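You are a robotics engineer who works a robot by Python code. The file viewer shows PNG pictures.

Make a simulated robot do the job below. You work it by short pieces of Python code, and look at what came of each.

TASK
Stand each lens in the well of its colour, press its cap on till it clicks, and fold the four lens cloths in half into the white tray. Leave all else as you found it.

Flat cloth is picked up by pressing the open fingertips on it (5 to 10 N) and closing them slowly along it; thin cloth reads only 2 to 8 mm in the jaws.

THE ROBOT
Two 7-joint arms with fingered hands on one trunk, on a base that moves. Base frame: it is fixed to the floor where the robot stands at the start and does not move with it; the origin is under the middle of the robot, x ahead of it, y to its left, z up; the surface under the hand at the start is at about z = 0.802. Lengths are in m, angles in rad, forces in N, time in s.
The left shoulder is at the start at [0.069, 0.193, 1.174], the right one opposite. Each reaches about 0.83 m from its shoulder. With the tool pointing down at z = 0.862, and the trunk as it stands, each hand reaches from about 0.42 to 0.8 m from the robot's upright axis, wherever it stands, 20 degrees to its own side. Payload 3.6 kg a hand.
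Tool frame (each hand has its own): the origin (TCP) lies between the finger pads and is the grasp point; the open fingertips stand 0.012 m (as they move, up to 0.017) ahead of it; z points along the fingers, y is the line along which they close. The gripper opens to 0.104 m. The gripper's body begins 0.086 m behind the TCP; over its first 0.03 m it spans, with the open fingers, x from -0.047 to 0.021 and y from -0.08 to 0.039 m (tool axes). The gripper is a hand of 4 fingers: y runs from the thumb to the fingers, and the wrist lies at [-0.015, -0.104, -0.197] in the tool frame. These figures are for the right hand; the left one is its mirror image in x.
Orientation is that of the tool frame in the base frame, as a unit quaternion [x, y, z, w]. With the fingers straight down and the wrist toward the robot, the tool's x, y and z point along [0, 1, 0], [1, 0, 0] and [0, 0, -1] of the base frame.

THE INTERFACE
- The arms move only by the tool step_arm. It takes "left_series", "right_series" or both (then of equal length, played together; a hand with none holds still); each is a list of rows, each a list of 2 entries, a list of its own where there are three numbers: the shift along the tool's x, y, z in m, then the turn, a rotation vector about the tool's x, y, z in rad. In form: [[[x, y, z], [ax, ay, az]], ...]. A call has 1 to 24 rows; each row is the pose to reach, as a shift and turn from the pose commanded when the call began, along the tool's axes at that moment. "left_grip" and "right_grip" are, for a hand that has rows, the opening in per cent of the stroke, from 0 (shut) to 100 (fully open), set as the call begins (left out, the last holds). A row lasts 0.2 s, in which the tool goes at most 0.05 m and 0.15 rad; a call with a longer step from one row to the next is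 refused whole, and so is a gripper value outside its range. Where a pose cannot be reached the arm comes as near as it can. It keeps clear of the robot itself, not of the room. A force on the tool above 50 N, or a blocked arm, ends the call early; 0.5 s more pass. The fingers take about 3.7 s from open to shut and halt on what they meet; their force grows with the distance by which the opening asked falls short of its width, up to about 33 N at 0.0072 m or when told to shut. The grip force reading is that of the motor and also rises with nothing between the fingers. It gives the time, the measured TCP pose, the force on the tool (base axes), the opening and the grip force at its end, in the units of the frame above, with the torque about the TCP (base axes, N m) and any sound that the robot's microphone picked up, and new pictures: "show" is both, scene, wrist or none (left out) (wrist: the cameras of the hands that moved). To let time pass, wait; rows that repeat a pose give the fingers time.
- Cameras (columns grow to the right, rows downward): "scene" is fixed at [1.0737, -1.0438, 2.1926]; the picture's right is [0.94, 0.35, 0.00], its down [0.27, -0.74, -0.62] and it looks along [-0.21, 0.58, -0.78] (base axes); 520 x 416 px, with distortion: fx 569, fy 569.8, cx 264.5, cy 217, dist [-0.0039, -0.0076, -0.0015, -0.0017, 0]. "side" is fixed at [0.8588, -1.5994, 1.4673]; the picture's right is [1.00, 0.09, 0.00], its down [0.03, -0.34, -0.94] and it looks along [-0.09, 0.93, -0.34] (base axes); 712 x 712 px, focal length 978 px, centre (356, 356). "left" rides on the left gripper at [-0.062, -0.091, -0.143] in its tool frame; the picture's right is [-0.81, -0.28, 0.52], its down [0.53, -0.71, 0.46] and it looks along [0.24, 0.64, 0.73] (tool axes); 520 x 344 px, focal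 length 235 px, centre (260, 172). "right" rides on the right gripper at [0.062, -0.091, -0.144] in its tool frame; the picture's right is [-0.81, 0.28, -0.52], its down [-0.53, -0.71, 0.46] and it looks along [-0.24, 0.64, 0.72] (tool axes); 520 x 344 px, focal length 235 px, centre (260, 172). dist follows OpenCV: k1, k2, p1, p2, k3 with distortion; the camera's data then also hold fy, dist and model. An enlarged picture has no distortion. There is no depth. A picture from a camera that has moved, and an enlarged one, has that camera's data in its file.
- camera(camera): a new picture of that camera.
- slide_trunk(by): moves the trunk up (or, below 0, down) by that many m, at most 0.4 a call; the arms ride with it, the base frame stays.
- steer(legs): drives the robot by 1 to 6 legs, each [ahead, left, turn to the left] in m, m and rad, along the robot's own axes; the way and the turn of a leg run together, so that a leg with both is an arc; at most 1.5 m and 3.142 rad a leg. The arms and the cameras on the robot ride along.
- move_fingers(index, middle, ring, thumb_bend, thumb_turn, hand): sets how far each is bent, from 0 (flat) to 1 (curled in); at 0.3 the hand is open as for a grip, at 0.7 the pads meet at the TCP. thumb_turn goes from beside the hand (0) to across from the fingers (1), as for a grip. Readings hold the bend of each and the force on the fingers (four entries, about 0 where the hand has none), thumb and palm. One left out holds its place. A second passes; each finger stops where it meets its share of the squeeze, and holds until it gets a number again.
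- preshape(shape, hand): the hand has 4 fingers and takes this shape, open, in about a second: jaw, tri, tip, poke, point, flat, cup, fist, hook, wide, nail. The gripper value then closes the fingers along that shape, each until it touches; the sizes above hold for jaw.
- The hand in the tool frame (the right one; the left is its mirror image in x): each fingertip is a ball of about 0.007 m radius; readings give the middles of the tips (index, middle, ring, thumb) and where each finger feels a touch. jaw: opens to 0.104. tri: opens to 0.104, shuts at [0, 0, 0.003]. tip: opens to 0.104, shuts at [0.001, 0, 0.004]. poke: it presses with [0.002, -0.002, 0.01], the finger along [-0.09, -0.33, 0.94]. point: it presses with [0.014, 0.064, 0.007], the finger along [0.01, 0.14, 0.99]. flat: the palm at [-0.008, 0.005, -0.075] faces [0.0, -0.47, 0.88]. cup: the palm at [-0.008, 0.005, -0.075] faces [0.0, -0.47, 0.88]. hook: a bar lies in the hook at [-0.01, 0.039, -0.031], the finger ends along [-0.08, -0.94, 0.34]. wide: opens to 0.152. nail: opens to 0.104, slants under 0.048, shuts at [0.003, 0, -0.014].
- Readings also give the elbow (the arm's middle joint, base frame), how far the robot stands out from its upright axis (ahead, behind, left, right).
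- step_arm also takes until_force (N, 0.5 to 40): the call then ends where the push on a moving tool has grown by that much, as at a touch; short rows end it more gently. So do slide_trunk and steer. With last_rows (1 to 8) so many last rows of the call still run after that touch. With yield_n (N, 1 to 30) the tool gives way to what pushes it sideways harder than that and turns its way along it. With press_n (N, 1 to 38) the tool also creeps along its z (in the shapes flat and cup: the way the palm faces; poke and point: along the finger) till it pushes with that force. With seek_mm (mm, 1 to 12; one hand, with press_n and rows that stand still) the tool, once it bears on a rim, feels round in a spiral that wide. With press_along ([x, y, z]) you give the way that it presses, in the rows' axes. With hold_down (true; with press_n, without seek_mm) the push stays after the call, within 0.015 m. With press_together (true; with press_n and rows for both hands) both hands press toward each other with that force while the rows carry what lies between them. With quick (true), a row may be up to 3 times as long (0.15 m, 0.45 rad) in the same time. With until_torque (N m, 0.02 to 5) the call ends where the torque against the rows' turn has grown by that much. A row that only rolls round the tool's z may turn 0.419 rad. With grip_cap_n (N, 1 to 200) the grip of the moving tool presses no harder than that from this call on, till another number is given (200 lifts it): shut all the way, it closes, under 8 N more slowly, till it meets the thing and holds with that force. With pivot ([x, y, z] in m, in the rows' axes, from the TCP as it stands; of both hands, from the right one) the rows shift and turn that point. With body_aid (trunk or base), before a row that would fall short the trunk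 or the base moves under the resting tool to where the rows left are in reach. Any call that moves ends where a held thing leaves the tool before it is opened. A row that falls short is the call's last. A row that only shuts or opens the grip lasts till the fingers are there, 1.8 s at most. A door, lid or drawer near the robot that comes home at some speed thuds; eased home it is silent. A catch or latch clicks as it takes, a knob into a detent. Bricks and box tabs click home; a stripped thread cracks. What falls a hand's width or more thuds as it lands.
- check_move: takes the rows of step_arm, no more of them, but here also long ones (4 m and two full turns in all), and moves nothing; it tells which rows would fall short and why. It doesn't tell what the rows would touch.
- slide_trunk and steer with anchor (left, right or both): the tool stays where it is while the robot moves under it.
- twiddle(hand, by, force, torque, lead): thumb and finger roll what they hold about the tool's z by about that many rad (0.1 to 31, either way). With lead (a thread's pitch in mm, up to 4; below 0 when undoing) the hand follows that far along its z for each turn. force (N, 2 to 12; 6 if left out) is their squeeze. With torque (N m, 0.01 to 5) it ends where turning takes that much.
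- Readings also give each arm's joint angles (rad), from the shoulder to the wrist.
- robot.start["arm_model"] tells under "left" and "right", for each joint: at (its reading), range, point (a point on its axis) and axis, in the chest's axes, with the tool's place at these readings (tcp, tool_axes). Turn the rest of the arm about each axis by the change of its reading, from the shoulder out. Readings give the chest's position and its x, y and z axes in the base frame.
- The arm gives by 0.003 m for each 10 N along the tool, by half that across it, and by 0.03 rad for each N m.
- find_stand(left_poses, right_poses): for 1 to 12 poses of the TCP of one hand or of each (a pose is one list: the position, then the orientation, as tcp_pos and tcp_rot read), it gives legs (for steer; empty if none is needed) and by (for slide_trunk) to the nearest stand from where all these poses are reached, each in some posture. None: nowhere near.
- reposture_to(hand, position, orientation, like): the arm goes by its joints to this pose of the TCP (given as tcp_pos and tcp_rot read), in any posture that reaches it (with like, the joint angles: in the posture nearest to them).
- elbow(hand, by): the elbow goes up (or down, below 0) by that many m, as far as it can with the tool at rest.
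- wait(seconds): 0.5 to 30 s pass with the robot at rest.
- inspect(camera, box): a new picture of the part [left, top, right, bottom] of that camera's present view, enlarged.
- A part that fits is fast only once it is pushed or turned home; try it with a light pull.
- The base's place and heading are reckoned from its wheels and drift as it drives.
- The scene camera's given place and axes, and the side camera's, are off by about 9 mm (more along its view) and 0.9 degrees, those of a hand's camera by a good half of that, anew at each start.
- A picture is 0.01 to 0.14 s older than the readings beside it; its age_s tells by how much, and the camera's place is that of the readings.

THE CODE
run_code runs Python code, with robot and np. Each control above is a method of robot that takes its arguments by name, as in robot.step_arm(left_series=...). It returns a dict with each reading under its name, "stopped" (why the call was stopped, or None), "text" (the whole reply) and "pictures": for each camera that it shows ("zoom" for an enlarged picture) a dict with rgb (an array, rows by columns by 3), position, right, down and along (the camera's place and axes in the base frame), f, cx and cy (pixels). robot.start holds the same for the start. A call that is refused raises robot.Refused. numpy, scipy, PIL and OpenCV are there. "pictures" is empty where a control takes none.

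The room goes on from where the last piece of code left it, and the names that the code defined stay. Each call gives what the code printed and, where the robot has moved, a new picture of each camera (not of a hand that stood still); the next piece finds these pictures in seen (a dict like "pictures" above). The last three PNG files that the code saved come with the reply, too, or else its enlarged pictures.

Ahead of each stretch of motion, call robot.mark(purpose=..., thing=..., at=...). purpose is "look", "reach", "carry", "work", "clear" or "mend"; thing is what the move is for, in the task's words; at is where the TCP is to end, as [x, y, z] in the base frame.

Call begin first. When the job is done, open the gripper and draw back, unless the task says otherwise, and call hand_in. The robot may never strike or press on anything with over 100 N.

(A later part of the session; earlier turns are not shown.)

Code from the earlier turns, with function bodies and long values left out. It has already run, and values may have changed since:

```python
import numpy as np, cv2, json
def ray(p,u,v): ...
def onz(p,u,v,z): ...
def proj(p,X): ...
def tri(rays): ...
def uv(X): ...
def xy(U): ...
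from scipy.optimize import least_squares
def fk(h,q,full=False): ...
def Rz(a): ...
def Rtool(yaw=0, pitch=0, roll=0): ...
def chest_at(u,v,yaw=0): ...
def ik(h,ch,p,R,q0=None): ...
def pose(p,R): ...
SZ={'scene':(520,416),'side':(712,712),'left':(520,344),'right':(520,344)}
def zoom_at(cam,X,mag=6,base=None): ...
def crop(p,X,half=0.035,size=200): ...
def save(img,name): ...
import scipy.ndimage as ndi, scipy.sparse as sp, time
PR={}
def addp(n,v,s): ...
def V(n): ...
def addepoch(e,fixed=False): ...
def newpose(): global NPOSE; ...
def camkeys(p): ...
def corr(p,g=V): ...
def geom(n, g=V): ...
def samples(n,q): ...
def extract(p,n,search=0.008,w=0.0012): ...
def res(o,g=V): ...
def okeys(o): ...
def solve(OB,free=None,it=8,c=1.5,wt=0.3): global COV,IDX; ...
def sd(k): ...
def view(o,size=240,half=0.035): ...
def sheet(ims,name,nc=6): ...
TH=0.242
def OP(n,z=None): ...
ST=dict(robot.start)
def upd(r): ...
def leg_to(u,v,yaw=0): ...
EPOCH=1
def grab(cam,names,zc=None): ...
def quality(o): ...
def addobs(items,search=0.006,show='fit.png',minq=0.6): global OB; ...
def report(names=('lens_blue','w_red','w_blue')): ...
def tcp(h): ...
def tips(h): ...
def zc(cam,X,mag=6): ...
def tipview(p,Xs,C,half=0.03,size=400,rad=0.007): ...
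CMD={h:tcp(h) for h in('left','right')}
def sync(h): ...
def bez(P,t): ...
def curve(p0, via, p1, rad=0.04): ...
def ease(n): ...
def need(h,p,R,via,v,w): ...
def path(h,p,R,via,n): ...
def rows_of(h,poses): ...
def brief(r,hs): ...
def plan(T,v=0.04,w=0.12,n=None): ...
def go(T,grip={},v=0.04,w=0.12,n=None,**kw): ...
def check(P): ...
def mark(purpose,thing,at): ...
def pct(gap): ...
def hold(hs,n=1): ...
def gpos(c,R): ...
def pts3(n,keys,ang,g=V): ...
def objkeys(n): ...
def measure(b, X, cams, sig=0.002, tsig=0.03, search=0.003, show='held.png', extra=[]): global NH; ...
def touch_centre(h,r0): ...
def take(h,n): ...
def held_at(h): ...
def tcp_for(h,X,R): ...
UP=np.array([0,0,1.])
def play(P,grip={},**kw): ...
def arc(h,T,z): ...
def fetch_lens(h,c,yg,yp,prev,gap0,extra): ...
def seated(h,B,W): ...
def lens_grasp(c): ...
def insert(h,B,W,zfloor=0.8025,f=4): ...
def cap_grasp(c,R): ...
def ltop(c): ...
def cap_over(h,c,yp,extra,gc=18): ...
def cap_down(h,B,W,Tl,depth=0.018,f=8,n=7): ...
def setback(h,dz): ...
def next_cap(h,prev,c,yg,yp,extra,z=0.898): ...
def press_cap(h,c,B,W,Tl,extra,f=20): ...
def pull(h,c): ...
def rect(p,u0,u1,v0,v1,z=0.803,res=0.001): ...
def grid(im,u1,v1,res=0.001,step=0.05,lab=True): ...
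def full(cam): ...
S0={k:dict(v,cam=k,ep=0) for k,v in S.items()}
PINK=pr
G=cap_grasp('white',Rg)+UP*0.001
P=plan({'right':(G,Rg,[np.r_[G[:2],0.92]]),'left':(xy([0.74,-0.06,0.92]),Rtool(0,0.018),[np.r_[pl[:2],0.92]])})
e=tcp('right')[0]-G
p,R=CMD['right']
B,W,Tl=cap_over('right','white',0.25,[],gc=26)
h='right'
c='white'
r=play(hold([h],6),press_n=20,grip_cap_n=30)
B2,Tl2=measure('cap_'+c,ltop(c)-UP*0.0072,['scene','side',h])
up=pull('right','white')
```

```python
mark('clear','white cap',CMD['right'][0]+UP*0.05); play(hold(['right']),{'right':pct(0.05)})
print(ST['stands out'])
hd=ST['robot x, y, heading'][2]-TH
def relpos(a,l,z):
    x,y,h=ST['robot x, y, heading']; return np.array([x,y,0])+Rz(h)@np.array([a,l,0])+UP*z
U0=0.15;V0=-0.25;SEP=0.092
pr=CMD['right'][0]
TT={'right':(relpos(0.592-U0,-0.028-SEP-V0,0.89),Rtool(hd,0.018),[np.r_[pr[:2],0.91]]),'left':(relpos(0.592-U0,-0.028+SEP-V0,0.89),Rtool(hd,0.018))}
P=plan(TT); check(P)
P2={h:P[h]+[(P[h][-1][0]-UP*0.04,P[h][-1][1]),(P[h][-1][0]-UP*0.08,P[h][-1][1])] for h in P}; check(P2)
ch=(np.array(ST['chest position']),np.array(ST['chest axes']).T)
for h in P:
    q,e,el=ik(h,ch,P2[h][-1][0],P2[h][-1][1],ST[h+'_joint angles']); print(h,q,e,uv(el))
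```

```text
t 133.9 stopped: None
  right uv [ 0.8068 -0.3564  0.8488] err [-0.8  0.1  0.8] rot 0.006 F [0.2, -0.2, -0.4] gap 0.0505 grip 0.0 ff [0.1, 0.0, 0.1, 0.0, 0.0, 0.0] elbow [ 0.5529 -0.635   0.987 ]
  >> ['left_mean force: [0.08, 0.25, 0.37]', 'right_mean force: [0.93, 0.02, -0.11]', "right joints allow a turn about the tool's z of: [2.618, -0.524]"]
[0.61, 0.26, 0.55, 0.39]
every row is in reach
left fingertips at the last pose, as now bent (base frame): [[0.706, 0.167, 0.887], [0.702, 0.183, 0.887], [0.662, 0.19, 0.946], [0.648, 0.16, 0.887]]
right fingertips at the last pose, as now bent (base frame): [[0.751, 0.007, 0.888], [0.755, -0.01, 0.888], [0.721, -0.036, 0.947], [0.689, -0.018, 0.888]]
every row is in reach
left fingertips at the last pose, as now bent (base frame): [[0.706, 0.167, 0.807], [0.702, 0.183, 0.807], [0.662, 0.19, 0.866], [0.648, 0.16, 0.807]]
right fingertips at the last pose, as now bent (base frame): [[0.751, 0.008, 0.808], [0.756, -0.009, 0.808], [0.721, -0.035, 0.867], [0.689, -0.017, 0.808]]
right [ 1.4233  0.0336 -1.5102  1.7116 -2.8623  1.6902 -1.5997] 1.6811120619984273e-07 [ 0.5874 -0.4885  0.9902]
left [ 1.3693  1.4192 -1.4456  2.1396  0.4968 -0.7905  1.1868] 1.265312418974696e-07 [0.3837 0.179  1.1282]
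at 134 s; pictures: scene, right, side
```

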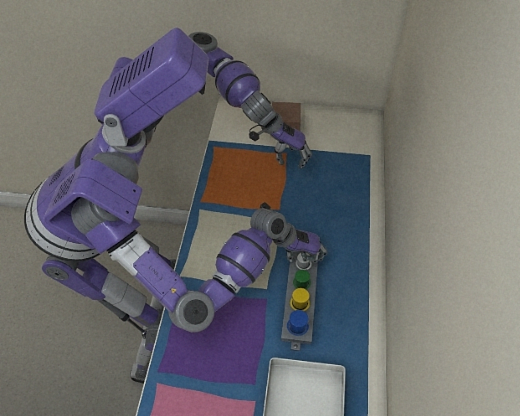

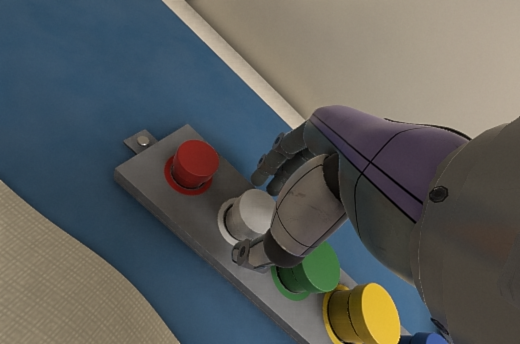

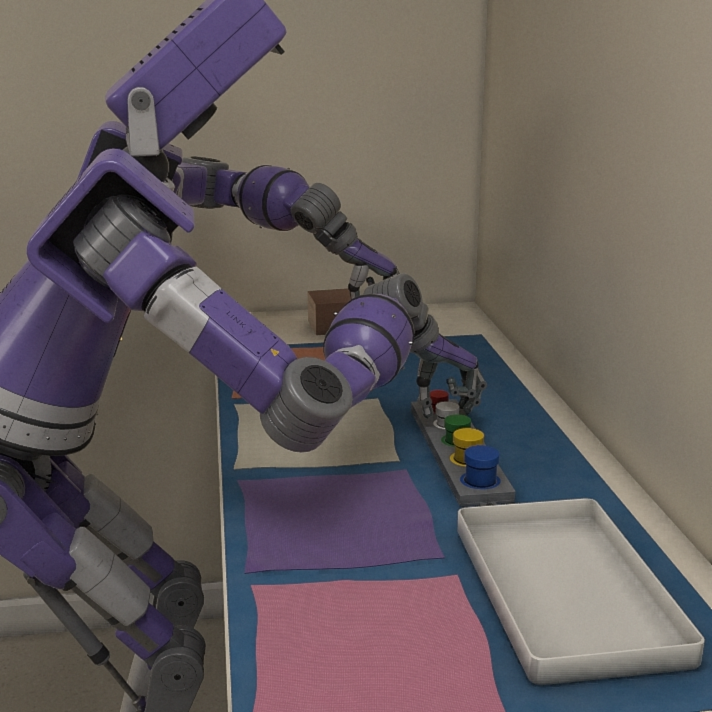

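```python
V0=-0.265
TT={'right':(relpos(0.592-U0,-0.028-SEP-V0,0.885),Rtool(hd,0.018),[np.r_[pr[:2],0.915]]),'left':(relpos(0.592-U0,-0.028+SEP-V0,0.885),Rtool(hd,0.018))}
P=plan(TT)
P2={h:P[h]+[(P[h][-1][0]-UP*0.04,P[h][-1][1]),(P[h][-1][0]-UP*0.075,P[h][-1][1])] for h in P}
t=robot.check_move(**{h+'_series':rows_of(h,P2[h]) for h in P2})['text']; print(t); assert 'every row' in t
mark('reach','orange cloth',xy([0.592,-0.12,0.813]))
r=play(P,{'left':pct(0.044),'right':pct(0.044)}); print(r['stands out'])
def drive(u,v,yaw=0,**kw):
    global EPOCH
    x0,y0,h0=ST['robot x, y, heading']; r=upd(robot.steer(legs=[leg_to(u,v,yaw)],**kw)); x1,y1,h1=ST['robot x, y, heading']
    D=Rz(h1-h0)
    for h in CMD: CMD[h]=(D@(CMD[h][0]-[x0,y0,0])+[x1,y1,0],D@CMD[h][1])
    brief(r,['left','right']); print('base',uv([x1,y1]),h1-TH,r['stands out'])
    old=EPOCH; EPOCH+=1; addepoch(EPOCH)
    for j in range(3): PR[f'E{EPOCH}.{j}'][0]=PR[f'E{EPOCH}.{j}'][1]=V(f'E{old}.{j}')
    return r
if r['stands out'][2]+V0<0.32: r=drive(U0,V0)
```

```text
every row is in reach
left fingertips at the last pose, as now bent (base frame): [[0.702, 0.182, 0.807], [0.698, 0.197, 0.807], [0.658, 0.204, 0.866], [0.644, 0.175, 0.807]]
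right fingertips at the last pose, as now bent (base frame): [[0.747, 0.023, 0.808], [0.752, 0.005, 0.808], [0.717, -0.021, 0.867], [0.686, -0.003, 0.808]]
t 136.4 stopped: None
  right uv [ 0.6989 -0.1674  0.8863] err [-0.1  0.2  1.3] rot 0.010 F [0.1, -0.1, -0.2] gap 0.0436 grip 0.1 ff [0.0, 0.0, 0.1, 0.0, 0.1, 0.0] elbow [ 0.6356 -0.4711  1.097 ]
  left uv [0.6961 0.0158 0.8857] err [ 0.4 -0.5  0.7] rot 0.006 F [-0.2, 0.5, 0.2] gap 0.0429 grip 0.0 ff [0.1, 0.0, 0.0, 0.0, 0.1, 0.1] elbow [0.3569 0.1858 1.159 ]
  >> ["left joints allow a turn about the tool's z of: [3.665, -2.094]", "right joints allow a turn about the tool's z of: [1.222, -1.396]"]
[0.5, 0.26, 0.57, 0.26]
t 138.0 stopped: None
  left uv [0.5883 0.0643 0.8858] err [-4.1 -0.3  0.8] rot 0.004 F [0.2, 0.2, 0.3] gap 0.0429 grip 0.1 ff [0.0, 0.0, 0.0, 0.1, 0.1, 0.0] elbow [0.2532 0.2414 1.159 ]
  right uv [ 0.5873 -0.1181  0.8869] err [-4.   1.4  1.9] rot 0.011 F [0.1, 0.3, -0.4] gap 0.0436 grip 0.1 ff [0.0, 0.1, 0.0, 0.0, 0.0, 0.1] elbow [ 0.5193 -0.4207  1.097 ]
base [ 0.1477 -0.2619] -0.00799999999999998 [0.5, 0.26, 0.57, 0.26]
at 138 s; pictures: scene, right, left, side
```

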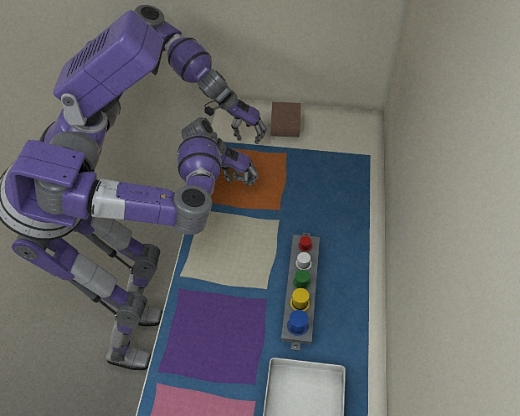

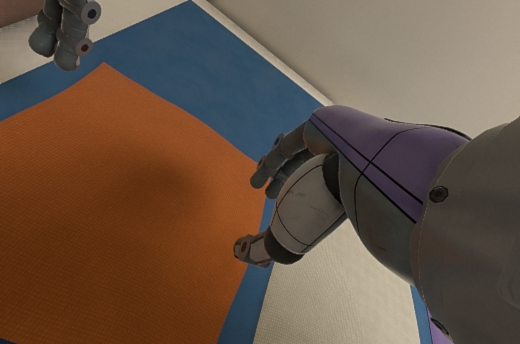

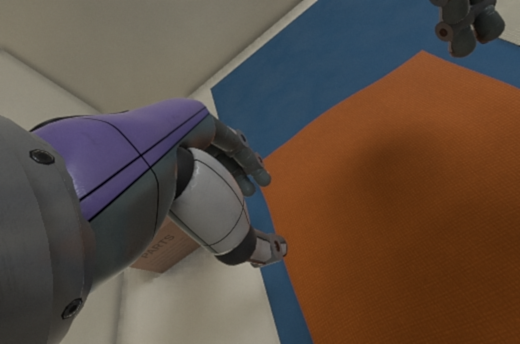

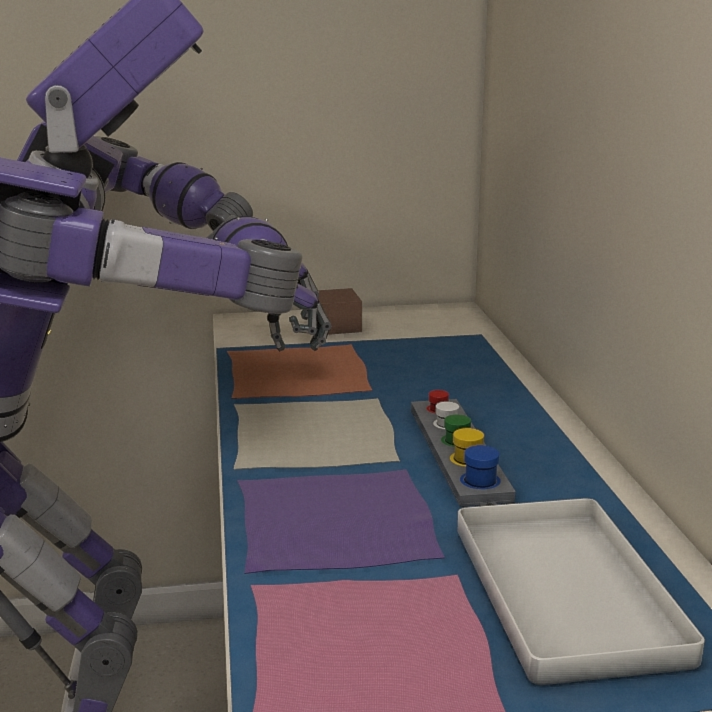

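```python
from scipy.spatial import cKDTree
CL={'orange':(0.592,-0.028),'cream':(0.592,-0.313),'purple':(0.592,-0.598),'pink':(0.592,-0.883)}
def masks(im):
    hs=cv2.cvtColor(cv2.GaussianBlur(im,(0,0),0.8).astype(np.float32)/255,cv2.COLOR_RGB2HSV); H,Sa,Va=hs[...,0],hs[...,1],hs[...,2]
    return dict(mat=(H>190)&(H<222)&(Sa>0.25)&(Va>0.08),orange=(H>8)&(H<32)&(Sa>0.42)&(Va>0.15),cream=(H>25)&(H<85)&(Sa>0.06)&(Sa<0.38)&(Va>0.25),purple=(H>245)&(H<295)&(Sa>0.2)&(Va>0.15),pink=((H>320)|(H<5))&(Sa>0.2)&(Va>0.25))
def outline(p,name,z=0.803,m=0.16):
    cu,cv_=CL[name]; u1,v1=cu+m,cv_+m; im=rect(p,0.445,u1,cv_-m,v1,z); M=masks(im)
    a=cv2.morphologyEx(M[name].astype(np.uint8),cv2.MORPH_OPEN,np.ones((5,5))); 
    if a.sum()<200: return np.zeros((0,2))
    n,lab,st,_=cv2.connectedComponentsWithStats(a); a=(lab==1+st[1:,4].argmax()).astype(np.uint8)
    da=ndi.distance_transform_edt(1-a); dm=ndi.distance_transform_edt(~cv2.morphologyEx(M['mat'].astype(np.uint8),cv2.MORPH_OPEN,np.ones((3,3))).astype(bool))
    e=(np.abs(da-dm)<=1)&(da+dm<=5); y,x=np.nonzero(e); return np.stack([u1-y*0.001,v1-x*0.001],1)
def zbox(cam,Xs,pad=6):
    q=corr(full(cam)); U=proj(q,np.array(Xs)); W,H=SZ[cam]; l,t=np.maximum(U.min(0)-pad,0); r_,b_=np.minimum(U.max(0)+pad,[W,H])
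    p=robot.inspect(camera=cam,box=[int(l),int(t),int(r_),int(b_)])['pictures']['zoom']; p.update(cam=cam,ep=EPOCH); return p
REF={}
for n,(cu,cv_) in CL.items():
    box=[xy([cu+a,cv_+b,0.803]) for a in(-.15,.15) for b in(-.15,.15)]
    pts=[outline(zbox('side',box),n)]
    if n!='pink': pts.append(outline(S0['scene'],n))
    else: pts.append(outline(PINK,n))
    REF[n]=np.vstack(pts)
    # square fit
    def f(x):
        c,s=np.cos(x[2]),np.sin(x[2]); d=REF[n]-x[:2]; a=np.abs(c*d[:,0]+s*d[:,1])-x[3]; b=np.abs(-s*d[:,0]+c*d[:,1])-x[4]; return np.maximum(a,b)
    x=least_squares(f,[cu,cv_,0,0.125,0.125],loss='soft_l1',f_scale=0.003).x; print(n,len(REF[n]),x); CL[n]=(x[0],x[1]); CL.setdefault(n,None); globals().setdefault('CA',{})[n]=x[2]
import matplotlib; matplotlib.use('Agg'); import matplotlib.pyplot as plt
def localize(names,cams=('left','right'),show=True):
    ps=[full(c) for c in cams]; T=cKDTree(np.vstack([REF[n] for n in names])); RP=T.data
    for it_ in range(2):
        O=np.vstack([outline(p,n) for p in ps for n in names])[::2]; x=np.zeros(3); pv=uv([0.8,-0.1])
        def tr(x): c,s=np.cos(x[2]),np.sin(x[2]); return (O-pv)@np.array([[c,s],[-s,c]])+pv+x[:2]
        for sc in(0.01,0.005,0.003,0.002,0.002,0.002):
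            _,nn=T.query(tr(x),k=40); Q=RP[nn]; mu=Q.mean(1); D=Q-mu[:,None]; Nn=np.linalg.eigh(np.einsum('nki,nkj->nij',D,D))[1][:,:,0]
            x=least_squares(lambda y:np.r_[((tr(y)-mu)*Nn).sum(1),y*[0.05,0.05,0.05]],x,loss='cauchy',f_scale=sc).x
        d=xy([x[0],x[1]]); e=np.array([V(f'E{EPOCH}.{j}') for j in range(3)]); e[:2]=(Rz(x[2])[:2,:2]@e[:2])+d; e[2]+=x[2]
        for j in range(3): PR[f'E{EPOCH}.{j}'][0]=PR[f'E{EPOCH}.{j}'][1]=e[j]
    print('drift',e,'n',len(O),'med res',np.median(np.abs(((tr(x)-mu)*Nn).sum(1))))
    if show:
        plt.figure(figsize=(10,5)); plt.plot(-RP[:,1],RP[:,0],'k.',ms=1); Q=tr(x); plt.plot(-Q[:,1],Q[:,0],'r.',ms=1); plt.axis('equal'); plt.grid(); plt.savefig('loc.png'); plt.close()
def told(U):
    X=xy(U); e=[V(f'E{EPOCH}.{j}') for j in range(3)]; pv=np.array([0.8,-0.1,0]); return Rz(-e[2])@(X-pv-[e[0],e[1],0])+pv
def world(X):
    e=[V(f'E{EPOCH}.{j}') for j in range(3)]; pv=np.array([0.8,-0.1,0]); return Rz(e[2])@(np.array(X)-pv)+pv+[e[0],e[1],0]
def Rw(yaw=0,pitch=0,roll=0): return Rtool(yaw-V(f'E{EPOCH}.2'),pitch,roll)
localize(['orange','cream'])
```

```text
orange 1846 [ 0.5943 -0.0306 -0.006   0.1251  0.1268]
cream 2358 [ 0.5938 -0.3145 -0.0514  0.1244  0.1258]
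purple 2437 [ 0.5939 -0.5989 -0.0169  0.125   0.1253]
pink 1744 [ 0.5946 -0.8839 -0.069   0.1255  0.1263]
Traceback (most recent call last):
  File "code41", line 28, in <module>
    import matplotlib; matplotlib.use('Agg'); import matplotlib.pyplot as plt
    ^^^^^^^^^^^^^^^^^
ModuleNotFoundError: No module named 'matplotlib'
at 138 s; pictures: 457_zoom.png, 459_zoom.png, 461_zoom.png
```

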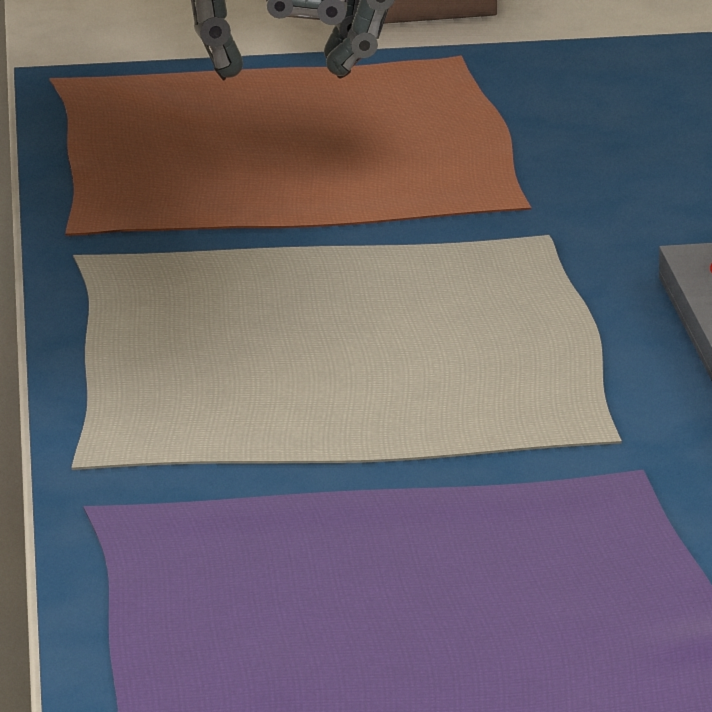

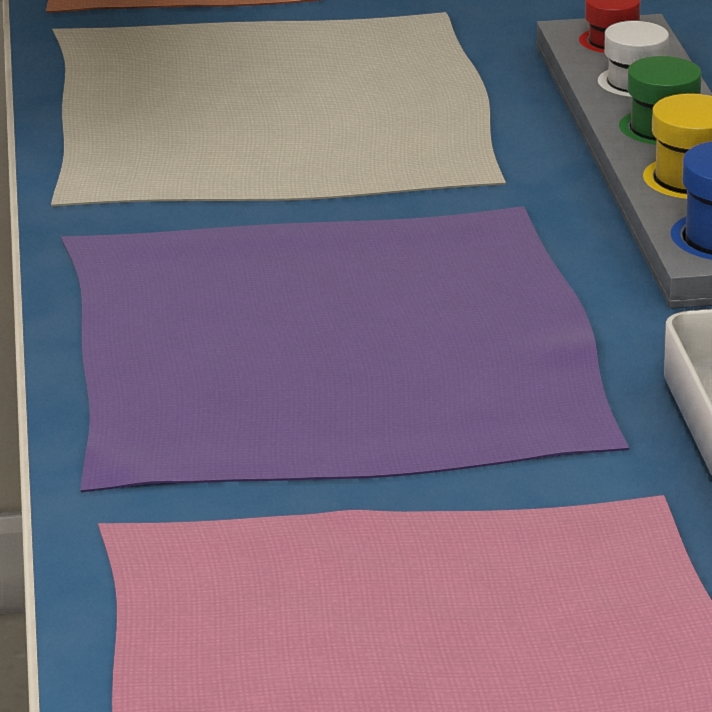

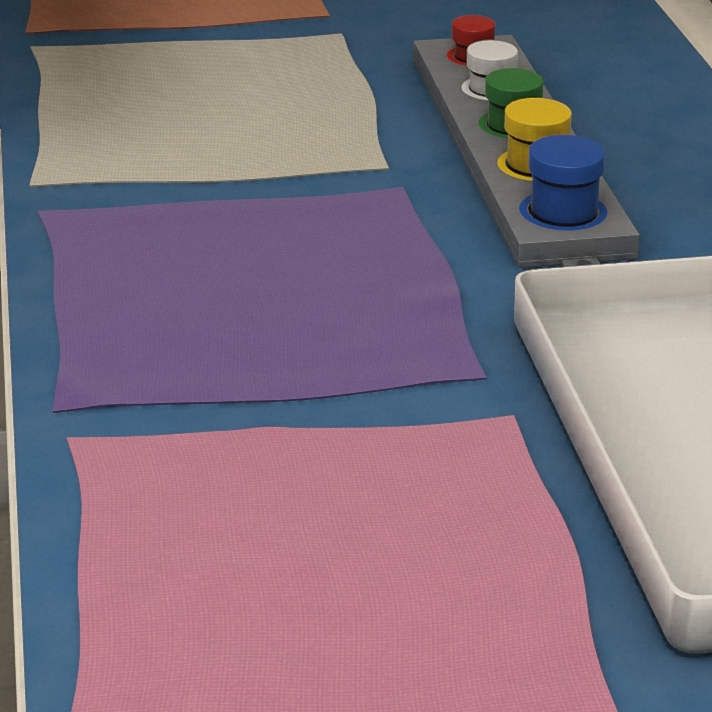

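```python
def dots(sets,name,u1=0.78,v1=0.15,H=350,W=1200):
    im=np.full((H,W,3),255,np.uint8)
    for Pp,col in sets:
        for u,v in Pp:
            y,x=int(round((u1-u)*1000)),int(round((v1-v)*1000))
            if 0<=y<H and 0<=x<W: im[y,x]=col
    save(im,name)
def localize(names,cams=('left','right'),show=True):
    ps=[full(c) for c in cams]; T=cKDTree(np.vstack([REF[n] for n in names])); RP=T.data
    for it_ in range(2):
        O=np.vstack([outline(p,n) for p in ps for n in names])[::2]; x=np.zeros(3); pv=uv([0.8,-0.1])
        def tr(x): c,s=np.cos(x[2]),np.sin(x[2]); return (O-pv)@np.array([[c,s],[-s,c]])+pv+x[:2]
        for sc in(0.01,0.005,0.003,0.002,0.002,0.002):
            _,nn=T.query(tr(x),k=60); Q=RP[nn]; mu=Q.mean(1); D=Q-mu[:,None]; Nn=np.linalg.eigh(np.einsum('nki,nkj->nij',D,D))[1][:,:,0]
            x=least_squares(lambda y:np.r_[((tr(y)-mu)*Nn).sum(1),y*[0.05,0.05,0.05]],x,loss='cauchy',f_scale=sc).x
        d=xy([x[0],x[1]]); e=np.array([V(f'E{EPOCH}.{j}') for j in range(3)]); e[:2]=(Rz(x[2])[:2,:2]@e[:2])+d; e[2]+=x[2]
        for j in range(3): PR[f'E{EPOCH}.{j}'][0]=PR[f'E{EPOCH}.{j}'][1]=e[j]
    print('drift',e,'n',len(O),'med res',np.median(np.abs(((tr(x)-mu)*Nn).sum(1))))
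    if show: dots([(RP,(0,0,0)),(tr(x),(255,0,0))],'loc.png')
def told(U):
    X=xy(U); e=[V(f'E{EPOCH}.{j}') for j in range(3)]; pv=np.array([0.8,-0.1,0]); return Rz(-e[2])@(X-pv-[e[0],e[1],0])+pv
def world(X):
    e=[V(f'E{EPOCH}.{j}') for j in range(3)]; pv=np.array([0.8,-0.1,0]); return Rz(e[2])@(np.array(X)-pv)+pv+[e[0],e[1],0]
def Rw(yaw=0,pitch=0,roll=0): return Rtool(yaw-V(f'E{EPOCH}.2'),pitch,roll)
localize(['orange','cream'])
for h in CMD: print(h,uv(world(tcp(h)[0])),uv(world(tips(h)[3])),uv(world(tips(h)[0])),uv(world(tips(h)[1])))
```

```text
drift [-0.0009  0.0013  0.0017] n 870 med res 0.0006226320697206536
left [0.5871 0.0655 0.8858] [0.5584 0.0654 0.8821] [0.6162 0.0571 0.8821] [0.6161 0.0731 0.8822]
right [ 0.5864 -0.1169  0.8869] [ 0.5562 -0.1166  0.8833] [ 0.6161 -0.1074  0.884 ] [ 0.6153 -0.1258  0.8834]
at 138 s; pictures: loc.png
```

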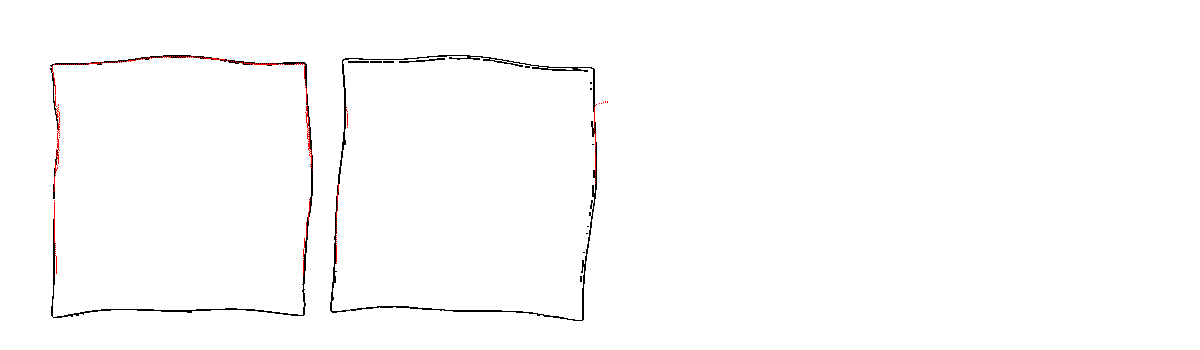

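```python
def pinch_pts(n):
    c=np.array(CL[n]); a=CA[n]; e1=np.array([np.cos(a),np.sin(a)]); e2=np.array([-e1[1],e1[0]]); d=REF[n]-c; A=d@e1; Bv=d@e2; out={}
    for h,s in(('left',1),('right',-1)):
        m=(np.abs(Bv-s*0.10)<0.018); mid=(np.median(A[m&(A>0.11)])+np.median(A[m&(A<-0.11)]))/2
        out[h]=c+e1*mid+e2*s*SEP
    return out
for n in CL: print(n,pinch_pts(n))
for h in CMD: sync(h)
def both(f): return {h:f(h) for h in('left','right')}
PP=pinch_pts('orange'); a=CA['orange']
mark('reach','orange cloth',told([*PP['right'],0.814]))
r=go(both(lambda h:(told([*PP[h],0.820]),Rw(a,0.018))),v=0.025)
r=play(hold(['left','right'],6),press_n=6)
print(tips('left'),tips('right'))
```

```text
orange {'left': array([0.5919, 0.0614]), 'right': array([ 0.592 , -0.1226])}
cream {'left': array([ 0.5947, -0.2225]), 'right': array([ 0.5874, -0.4063])}
purple {'left': array([ 0.5922, -0.5068]), 'right': array([ 0.5907, -0.6908])}
pink {'left': array([ 0.5981, -0.7919]), 'right': array([ 0.5869, -0.9756])}
t 139.2 stopped: None
  left uv [0.5931 0.0605 0.8197] err [-0.1  0.3 -0.3] rot 0.004 F [0.0, 0.7, 0.2] gap 0.0429 grip 0.0 ff [0.1, 0.0, 0.0, 0.0, 0.0, 0.1] elbow [0.2746 0.2361 1.134 ]
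  right uv [ 0.5935 -0.1236  0.8197] err [ 0.5  0.3 -0.3] rot 0.006 F [-0.3, 0.0, -0.1] gap 0.0436 grip 0.1 ff [0.0, 0.0, 0.0, 0.0, 0.2, 0.0] elbow [ 0.5099 -0.4215  1.068 ]
  >> ["left joints allow a turn about the tool's z of: [0.349, -2.094]", "right joints allow a turn about the tool's z of: [1.222, -1.222]"]
t 140.9 stopped: None
  left uv [0.5936 0.0595 0.8148] err [ 0.6 -0.6  0. ] rot 0.002 F [-0.1, 1.2, 7.8] gap 0.0432 grip 0.1 ff [0.0, 0.0, 0.0, 0.1, 0.2, 0.0] elbow [0.2772 0.2344 1.13  ]
  right uv [ 0.5928 -0.1236  0.8144] err [-0.3  0.2 -0. ] rot 0.007 F [0.4, -0.1, 6.5] gap 0.0446 grip 0.2 ff [0.1, 0.0, 0.0, 0.1, 0.1, 0.0] elbow [ 0.5089 -0.4212  1.065 ]
  >> ['left_mean force: [-0.39, 0.76, 4.48]', 'right_mean force: [0.2, -0.18, 4.19]', "left joints allow a turn about the tool's z of: [0.349, -2.269]", "right joints allow a turn about the tool's z of: [1.222, -1.222]"]
[[0.5927 0.1976 0.8112]
 [0.5884 0.2143 0.8112]
 [0.5483 0.2225 0.8697]
 [0.5331 0.1948 0.811 ]] [[ 0.6317  0.0383  0.8111]
 [ 0.6352  0.0203  0.8107]
 [ 0.6033 -0.0041  0.869 ]
 [ 0.5756  0.0152  0.8111]]
at 141 s; pictures: scene, right, left, side
```

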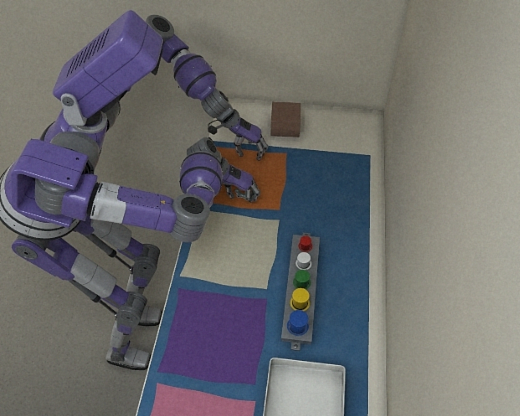

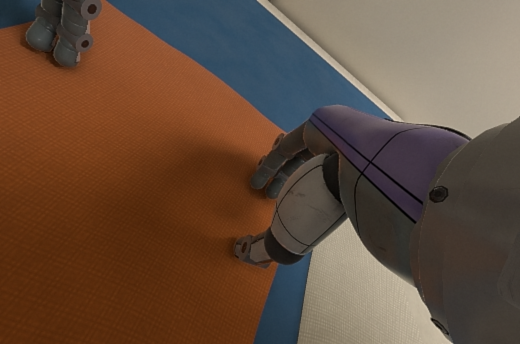

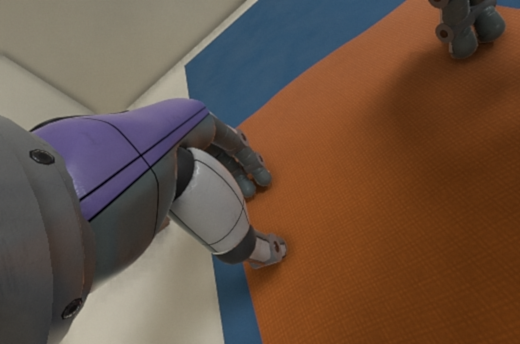

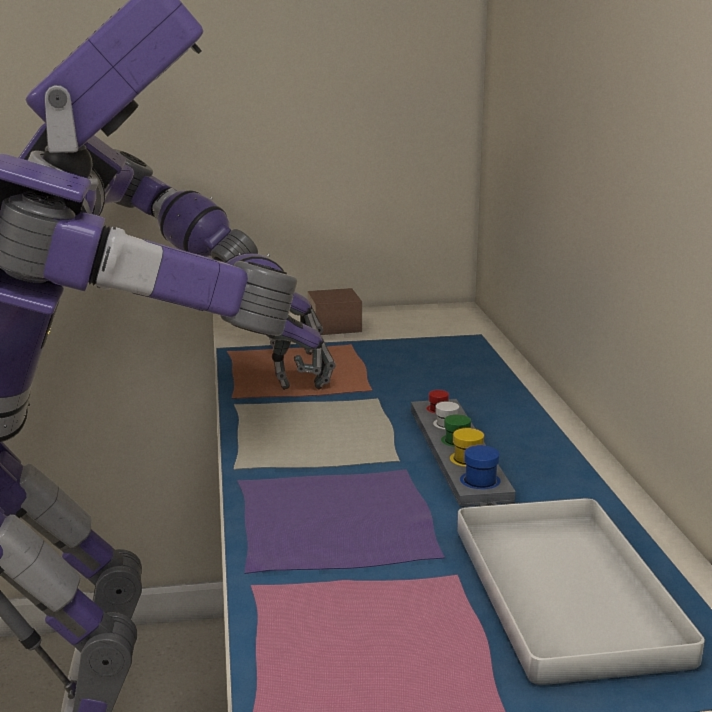

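```python
mark('work','orange cloth',tcp('right')[0])
r=play(hold(['left','right'],11),{'left':0,'right':0},press_n=6,grip_cap_n=20)
print(r['left_fingertips'],r['right_fingertips'])
def shot(cam,c,d=(0.15,0.15),z=(0.8,0.87)):
    return zbox(cam,[xy([c[0]+a*d[0],c[1]+b*d[1],k]) for a in(-1,1) for b in(-1,1) for k in z])
save(shot('side',CL['orange'])['rgb'],'a.png'); save(shot('scene',CL['orange'])['rgb'],'b.png')
```

```text
t 145.8 stopped: None
  left uv [0.5925 0.0592 0.8123] err [-0.5 -1.1 -0. ] rot 0.007 F [-2.0, -1.4, 7.1] gap 0.0 grip 19.8 ff [0.1, 0.1, 0.1, 0.0, 0.0, 0.1] elbow [0.2763 0.2346 1.13  ]
  right uv [ 0.5913 -0.1235  0.8133] err [-1.7 -0.1 -0. ] rot 0.009 F [-2.7, -1.6, 4.6] gap 0.0 grip 20.2 ff [0.0, 0.0, 0.0, 0.1, 0.0, 0.0] elbow [ 0.5079 -0.421   1.065 ]
  >> ['left_mean force: [-2.0, -1.35, 6.0]', 'right_mean force: [-3.41, -2.03, 6.19]', "left joints allow a turn about the tool's z of: [0.349, -2.269]", "right joints allow a turn about the tool's z of: [1.222, -1.222]"]
[[-0.0076, -0.0022, 0.0021], [0.01, -0.0067, 0.0014], [0.0249, -0.004, -0.0662], [-0.001, -0.0066, 0.0008]] [[0.0084, -0.0045, 0.0016], [-0.0087, -0.0044, 0.0018], [-0.0259, -0.0047, -0.0655], [0.0002, -0.0095, 0.0024]]
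at 146 s; pictures: scene, right, left, side, a.png, b.png
```

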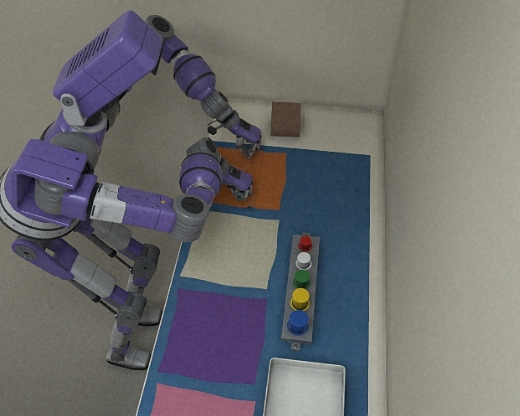

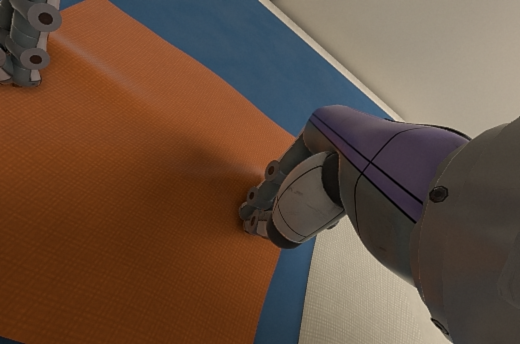

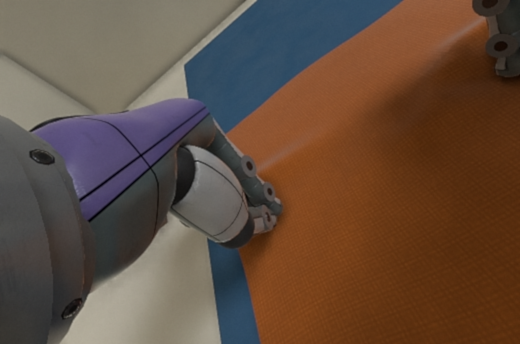

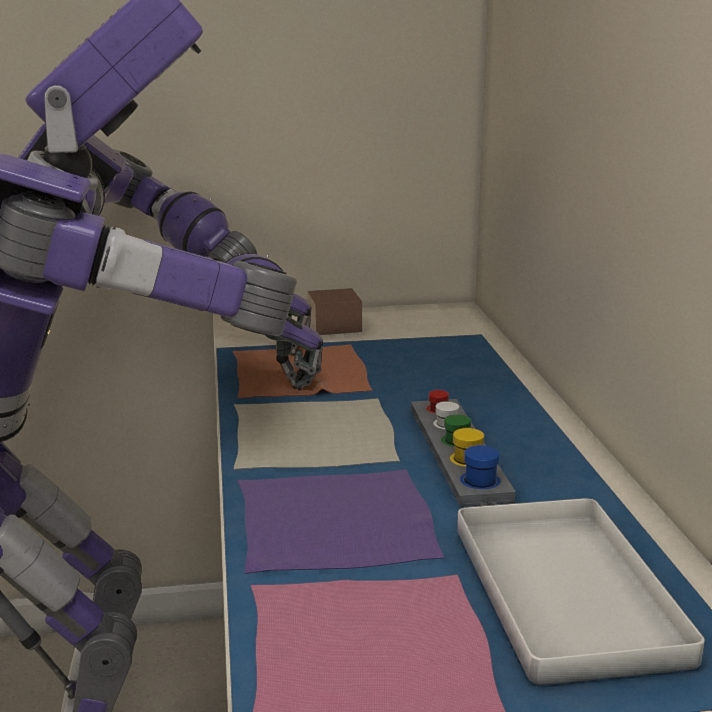

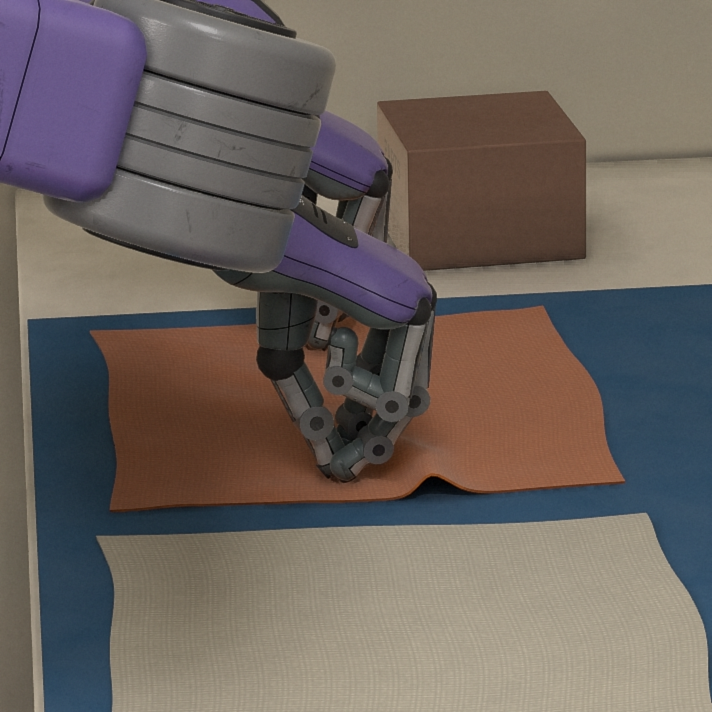

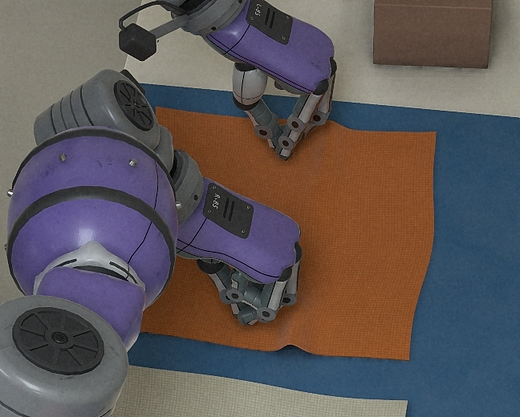

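```python
mark('mend','orange cloth',told([0.595,-0.1226,0.814]))
def lift_rel(dz,n=2,**kw):
    P=both(lambda h:[(CMD[h][0]+UP*dz*s,CMD[h][1]) for s in ease(n)]); 
    a={h+'_series':rows_of(h,P[h]) for h in P}; a.update(kw); r=upd(robot.step_arm(**a))
    for h in P: CMD[h]=(np.r_[CMD[h][0][:2],tcp(h)[0][2]],CMD[h][1])
    brief(r,P); return r
r=lift_rel(0.024,3)
for h in('left','right'): r=upd(robot.preshape(shape='jaw',hand=h))
print(r['left_fingertips'],r['right_fingertips'],r['left_ft_torque'],r['right_ft_torque'],r['left_wrist_force'],r['right_wrist_force'])
p=zc('side',xy([0.62,-0.155,0.807]),6); save(p['rgb'],'a.png')
def topview(n,name='top.png',cams=('scene','side','left','right'),m=0.16,z=0.804):
    cu,cv_=CL[n] if isinstance(n,str) else n; ims=[]
    for cam in cams:
        p=shot(cam,(cu,cv_),(m,m),(z,z)) if cam in('scene','side') else full(cam)
        ims.append(grid(rect(p,cu-m,cu+m,cv_-m,cv_+m,z,0.0008),cu+m,cv_+m,0.0008))
    save(np.hstack(ims),name)
topview('orange')
```

```text
t 146.6 stopped: stopped in row 2 (right hand): the held thing left the tool; the commanded pose is now the measured one
  left uv [0.5928 0.0604 0.8204] err [-0.4  0.1  0. ] rot 0.003 F [0.0, -0.1, 0.4] gap 0.0 grip 20.4 ff [0.0, 0.0, 0.1, 0.0, 0.0, 0.1] elbow [0.2736 0.2363 1.133 ]
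  right uv [ 0.5926 -0.1236  0.8223] err [-0.4  0.1  0. ] rot 0.005 F [-0.1, -0.6, -0.1] gap 0.0 grip 17.3 ff [0.0, 0.0, 0.0, 0.0, 0.0, 0.1] elbow [ 0.5108 -0.4217  1.07  ]
  >> ["left joints allow a turn about the tool's z of: [0.349, -2.094]", "right joints allow a turn about the tool's z of: [1.222, -1.222]", 'stopped in row 2 (right hand): the held thing left the tool; the commanded pose is now the measured one']
[[-0.0063, 0.0594, 0.0028], [0.0114, 0.0589, 0.0041], [0.0284, 0.0586, -0.0005], [0.0, -0.0595, 0.0011]] [[0.0071, 0.0556, 0.0043], [-0.0111, 0.0551, 0.0061], [-0.0274, 0.0532, 0.003], [0.0006, -0.058, 0.0019]] [-0.03, -0.01, -0.02] [0.01, 0.01, 0.0] [-0.2, 0.4, 0.3] [0.1, -0.1, 0.1]
at 149 s; pictures: scene, right, left, side, a.png, top.png
```

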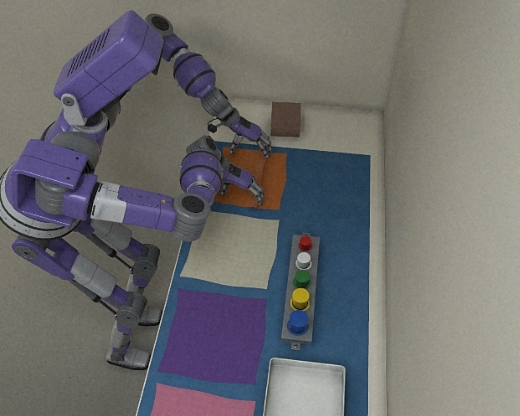

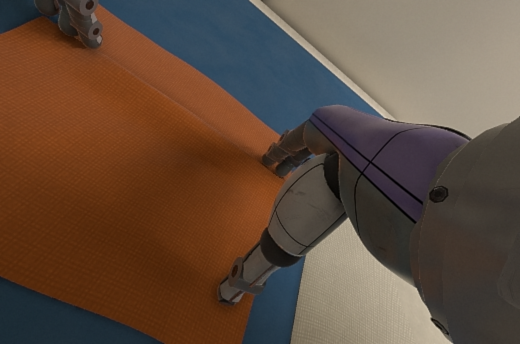

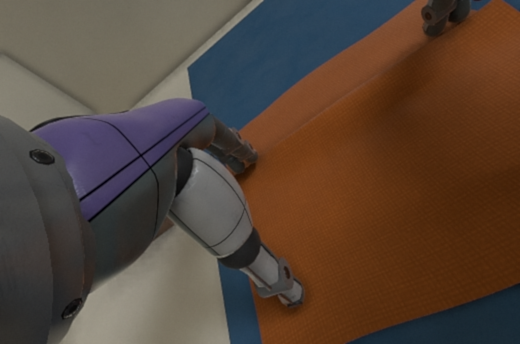

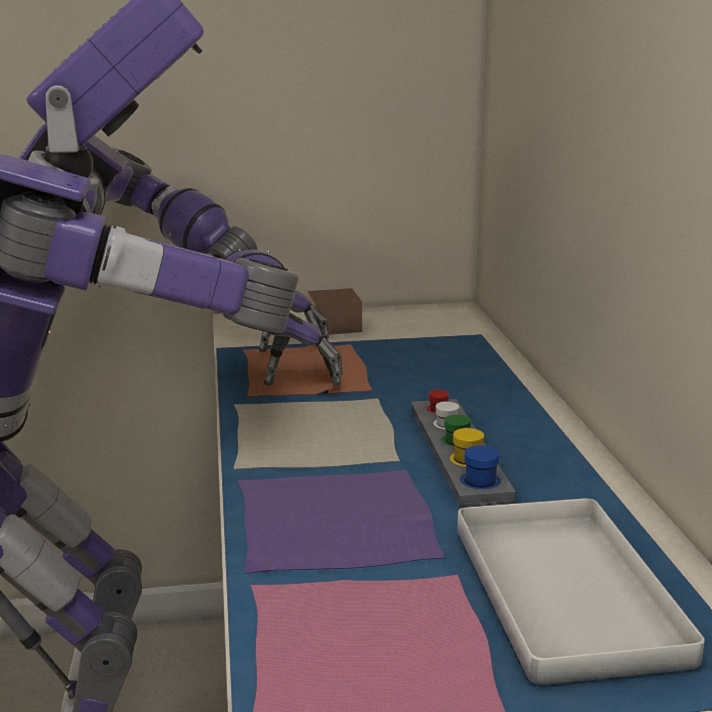

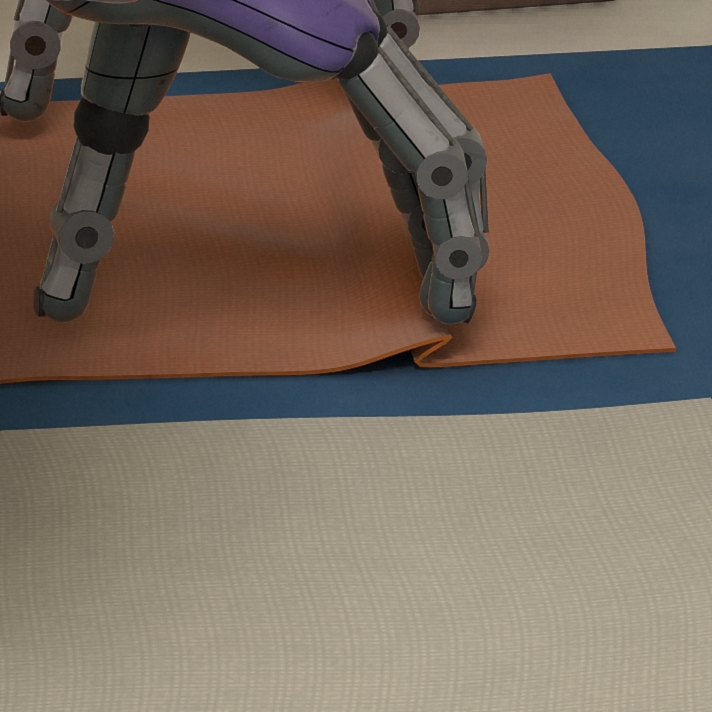

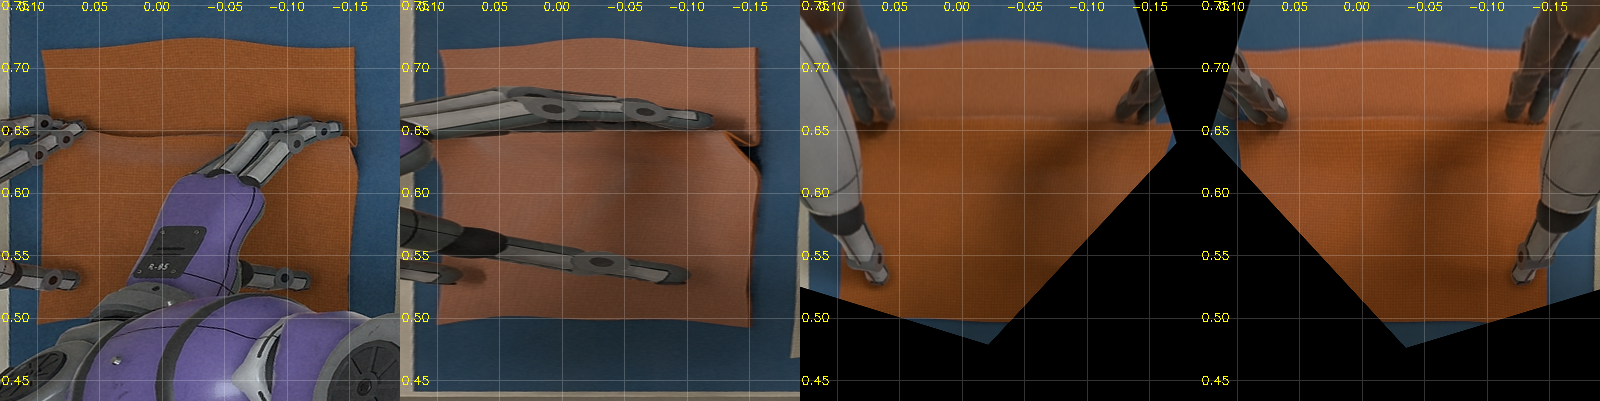

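```python
for h in CMD: sync(h)
TH_TIP=np.array([0,-0.0595,0.002])
def f(h):
    R=Rw(CA['orange'],0.11); t=tips(h)[3].copy(); t[2]=0.8135; return (t-R@TH_TIP,R)
mark('mend','orange cloth',f('right')[0]+xy([-0.031,0,0]))
r=go(both(f),n=2)
r=play(hold(['left','right'],3),press_n=4)
r=play(both(lambda h:[(CMD[h][0]+xy([-0.031*s,0,0]),CMD[h][1]) for s in ease(6)]),press_n=4)
print(tips('left'),tips('right'))
p=zc('side',xy([0.60,-0.155,0.807]),4); save(p['rgb'],'a.png'); topview('orange')
```

```text
t 150.0 stopped: None
  left uv [0.5923 0.0603 0.8213] err [-0.3 -0.2 -0.7] rot 0.005 F [0.0, 0.4, 0.4] gap 0.098 grip 0.0 ff [0.0, 0.1, 0.1, 0.0, 0.0, 0.1] elbow [0.2656 0.2373 1.136 ]
  right uv [ 0.5936 -0.1231  0.8223] err [-0.2  0.   0.3] rot 0.007 F [0.2, -0.1, -0.2] gap 0.096 grip 0.1 ff [0.1, 0.1, 0.0, 0.1, 0.0, 0.0] elbow [ 0.5098 -0.4173  1.069 ]
  >> ["left joints allow a turn about the tool's z of: [0.349, -2.094]", "right joints allow a turn about the tool's z of: [1.222, -1.396]"]
t 151.0 stopped: None
  left uv [0.5928 0.0601 0.818 ] err [-0.2 -0.4 -0. ] rot 0.005 F [0.5, 0.6, 2.9] gap 0.098 grip 0.0 ff [0.0, 0.0, 0.0, 0.1, 0.0, 0.0] elbow [0.2666 0.237  1.134 ]
  right uv [ 0.594  -0.1231  0.8179] err [-0.3  0.  -0. ] rot 0.007 F [0.1, 0.0, 1.3] gap 0.096 grip 0.0 ff [0.0, 0.0, 0.0, 0.0, 0.0, 0.0] elbow [ 0.5089 -0.4171  1.067 ]
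  >> ['left_mean force: [-0.08, 0.55, 0.53]', 'right_mean force: [0.02, -0.16, 0.11]', "left joints allow a turn about the tool's z of: [0.349, -2.094]", "right joints allow a turn about the tool's z of: [1.222, -1.571]"]
t 152.7 stopped: None
  left uv [0.5642 0.0604 0.8183] err [2.1 0.5 0.2] rot 0.002 F [2.7, 1.8, 6.9] gap 0.0937 grip 0.1 ff [0.0, 0.0, 0.1, 0.0, 0.0, 0.0] elbow [0.2489 0.2404 1.147 ]
  right uv [ 0.5639 -0.1234  0.8171] err [ 0.5 -0.1  0.1] rot 0.004 F [2.3, 0.3, 4.9] gap 0.0931 grip 0.1 ff [0.1, 0.0, 0.1, 0.0, 0.0, 0.0] elbow [ 0.5057 -0.4132  1.061 ]
  >> ["left joints allow a turn about the tool's z of: [0.349, -2.094]", "right joints allow a turn about the tool's z of: [1.222, -1.745]"]
[[0.5925 0.2015 0.8219]
 [0.588  0.2187 0.8206]
 [0.5833 0.235  0.8251]
 [0.4827 0.1815 0.8107]] [[0.6328 0.0342 0.8217]
 [0.6371 0.0185 0.8197]
 [0.641  0.0024 0.8231]
 [0.5202 0.002  0.8107]]
at 153 s; pictures: scene, right, left, side, a.png, top.png
```

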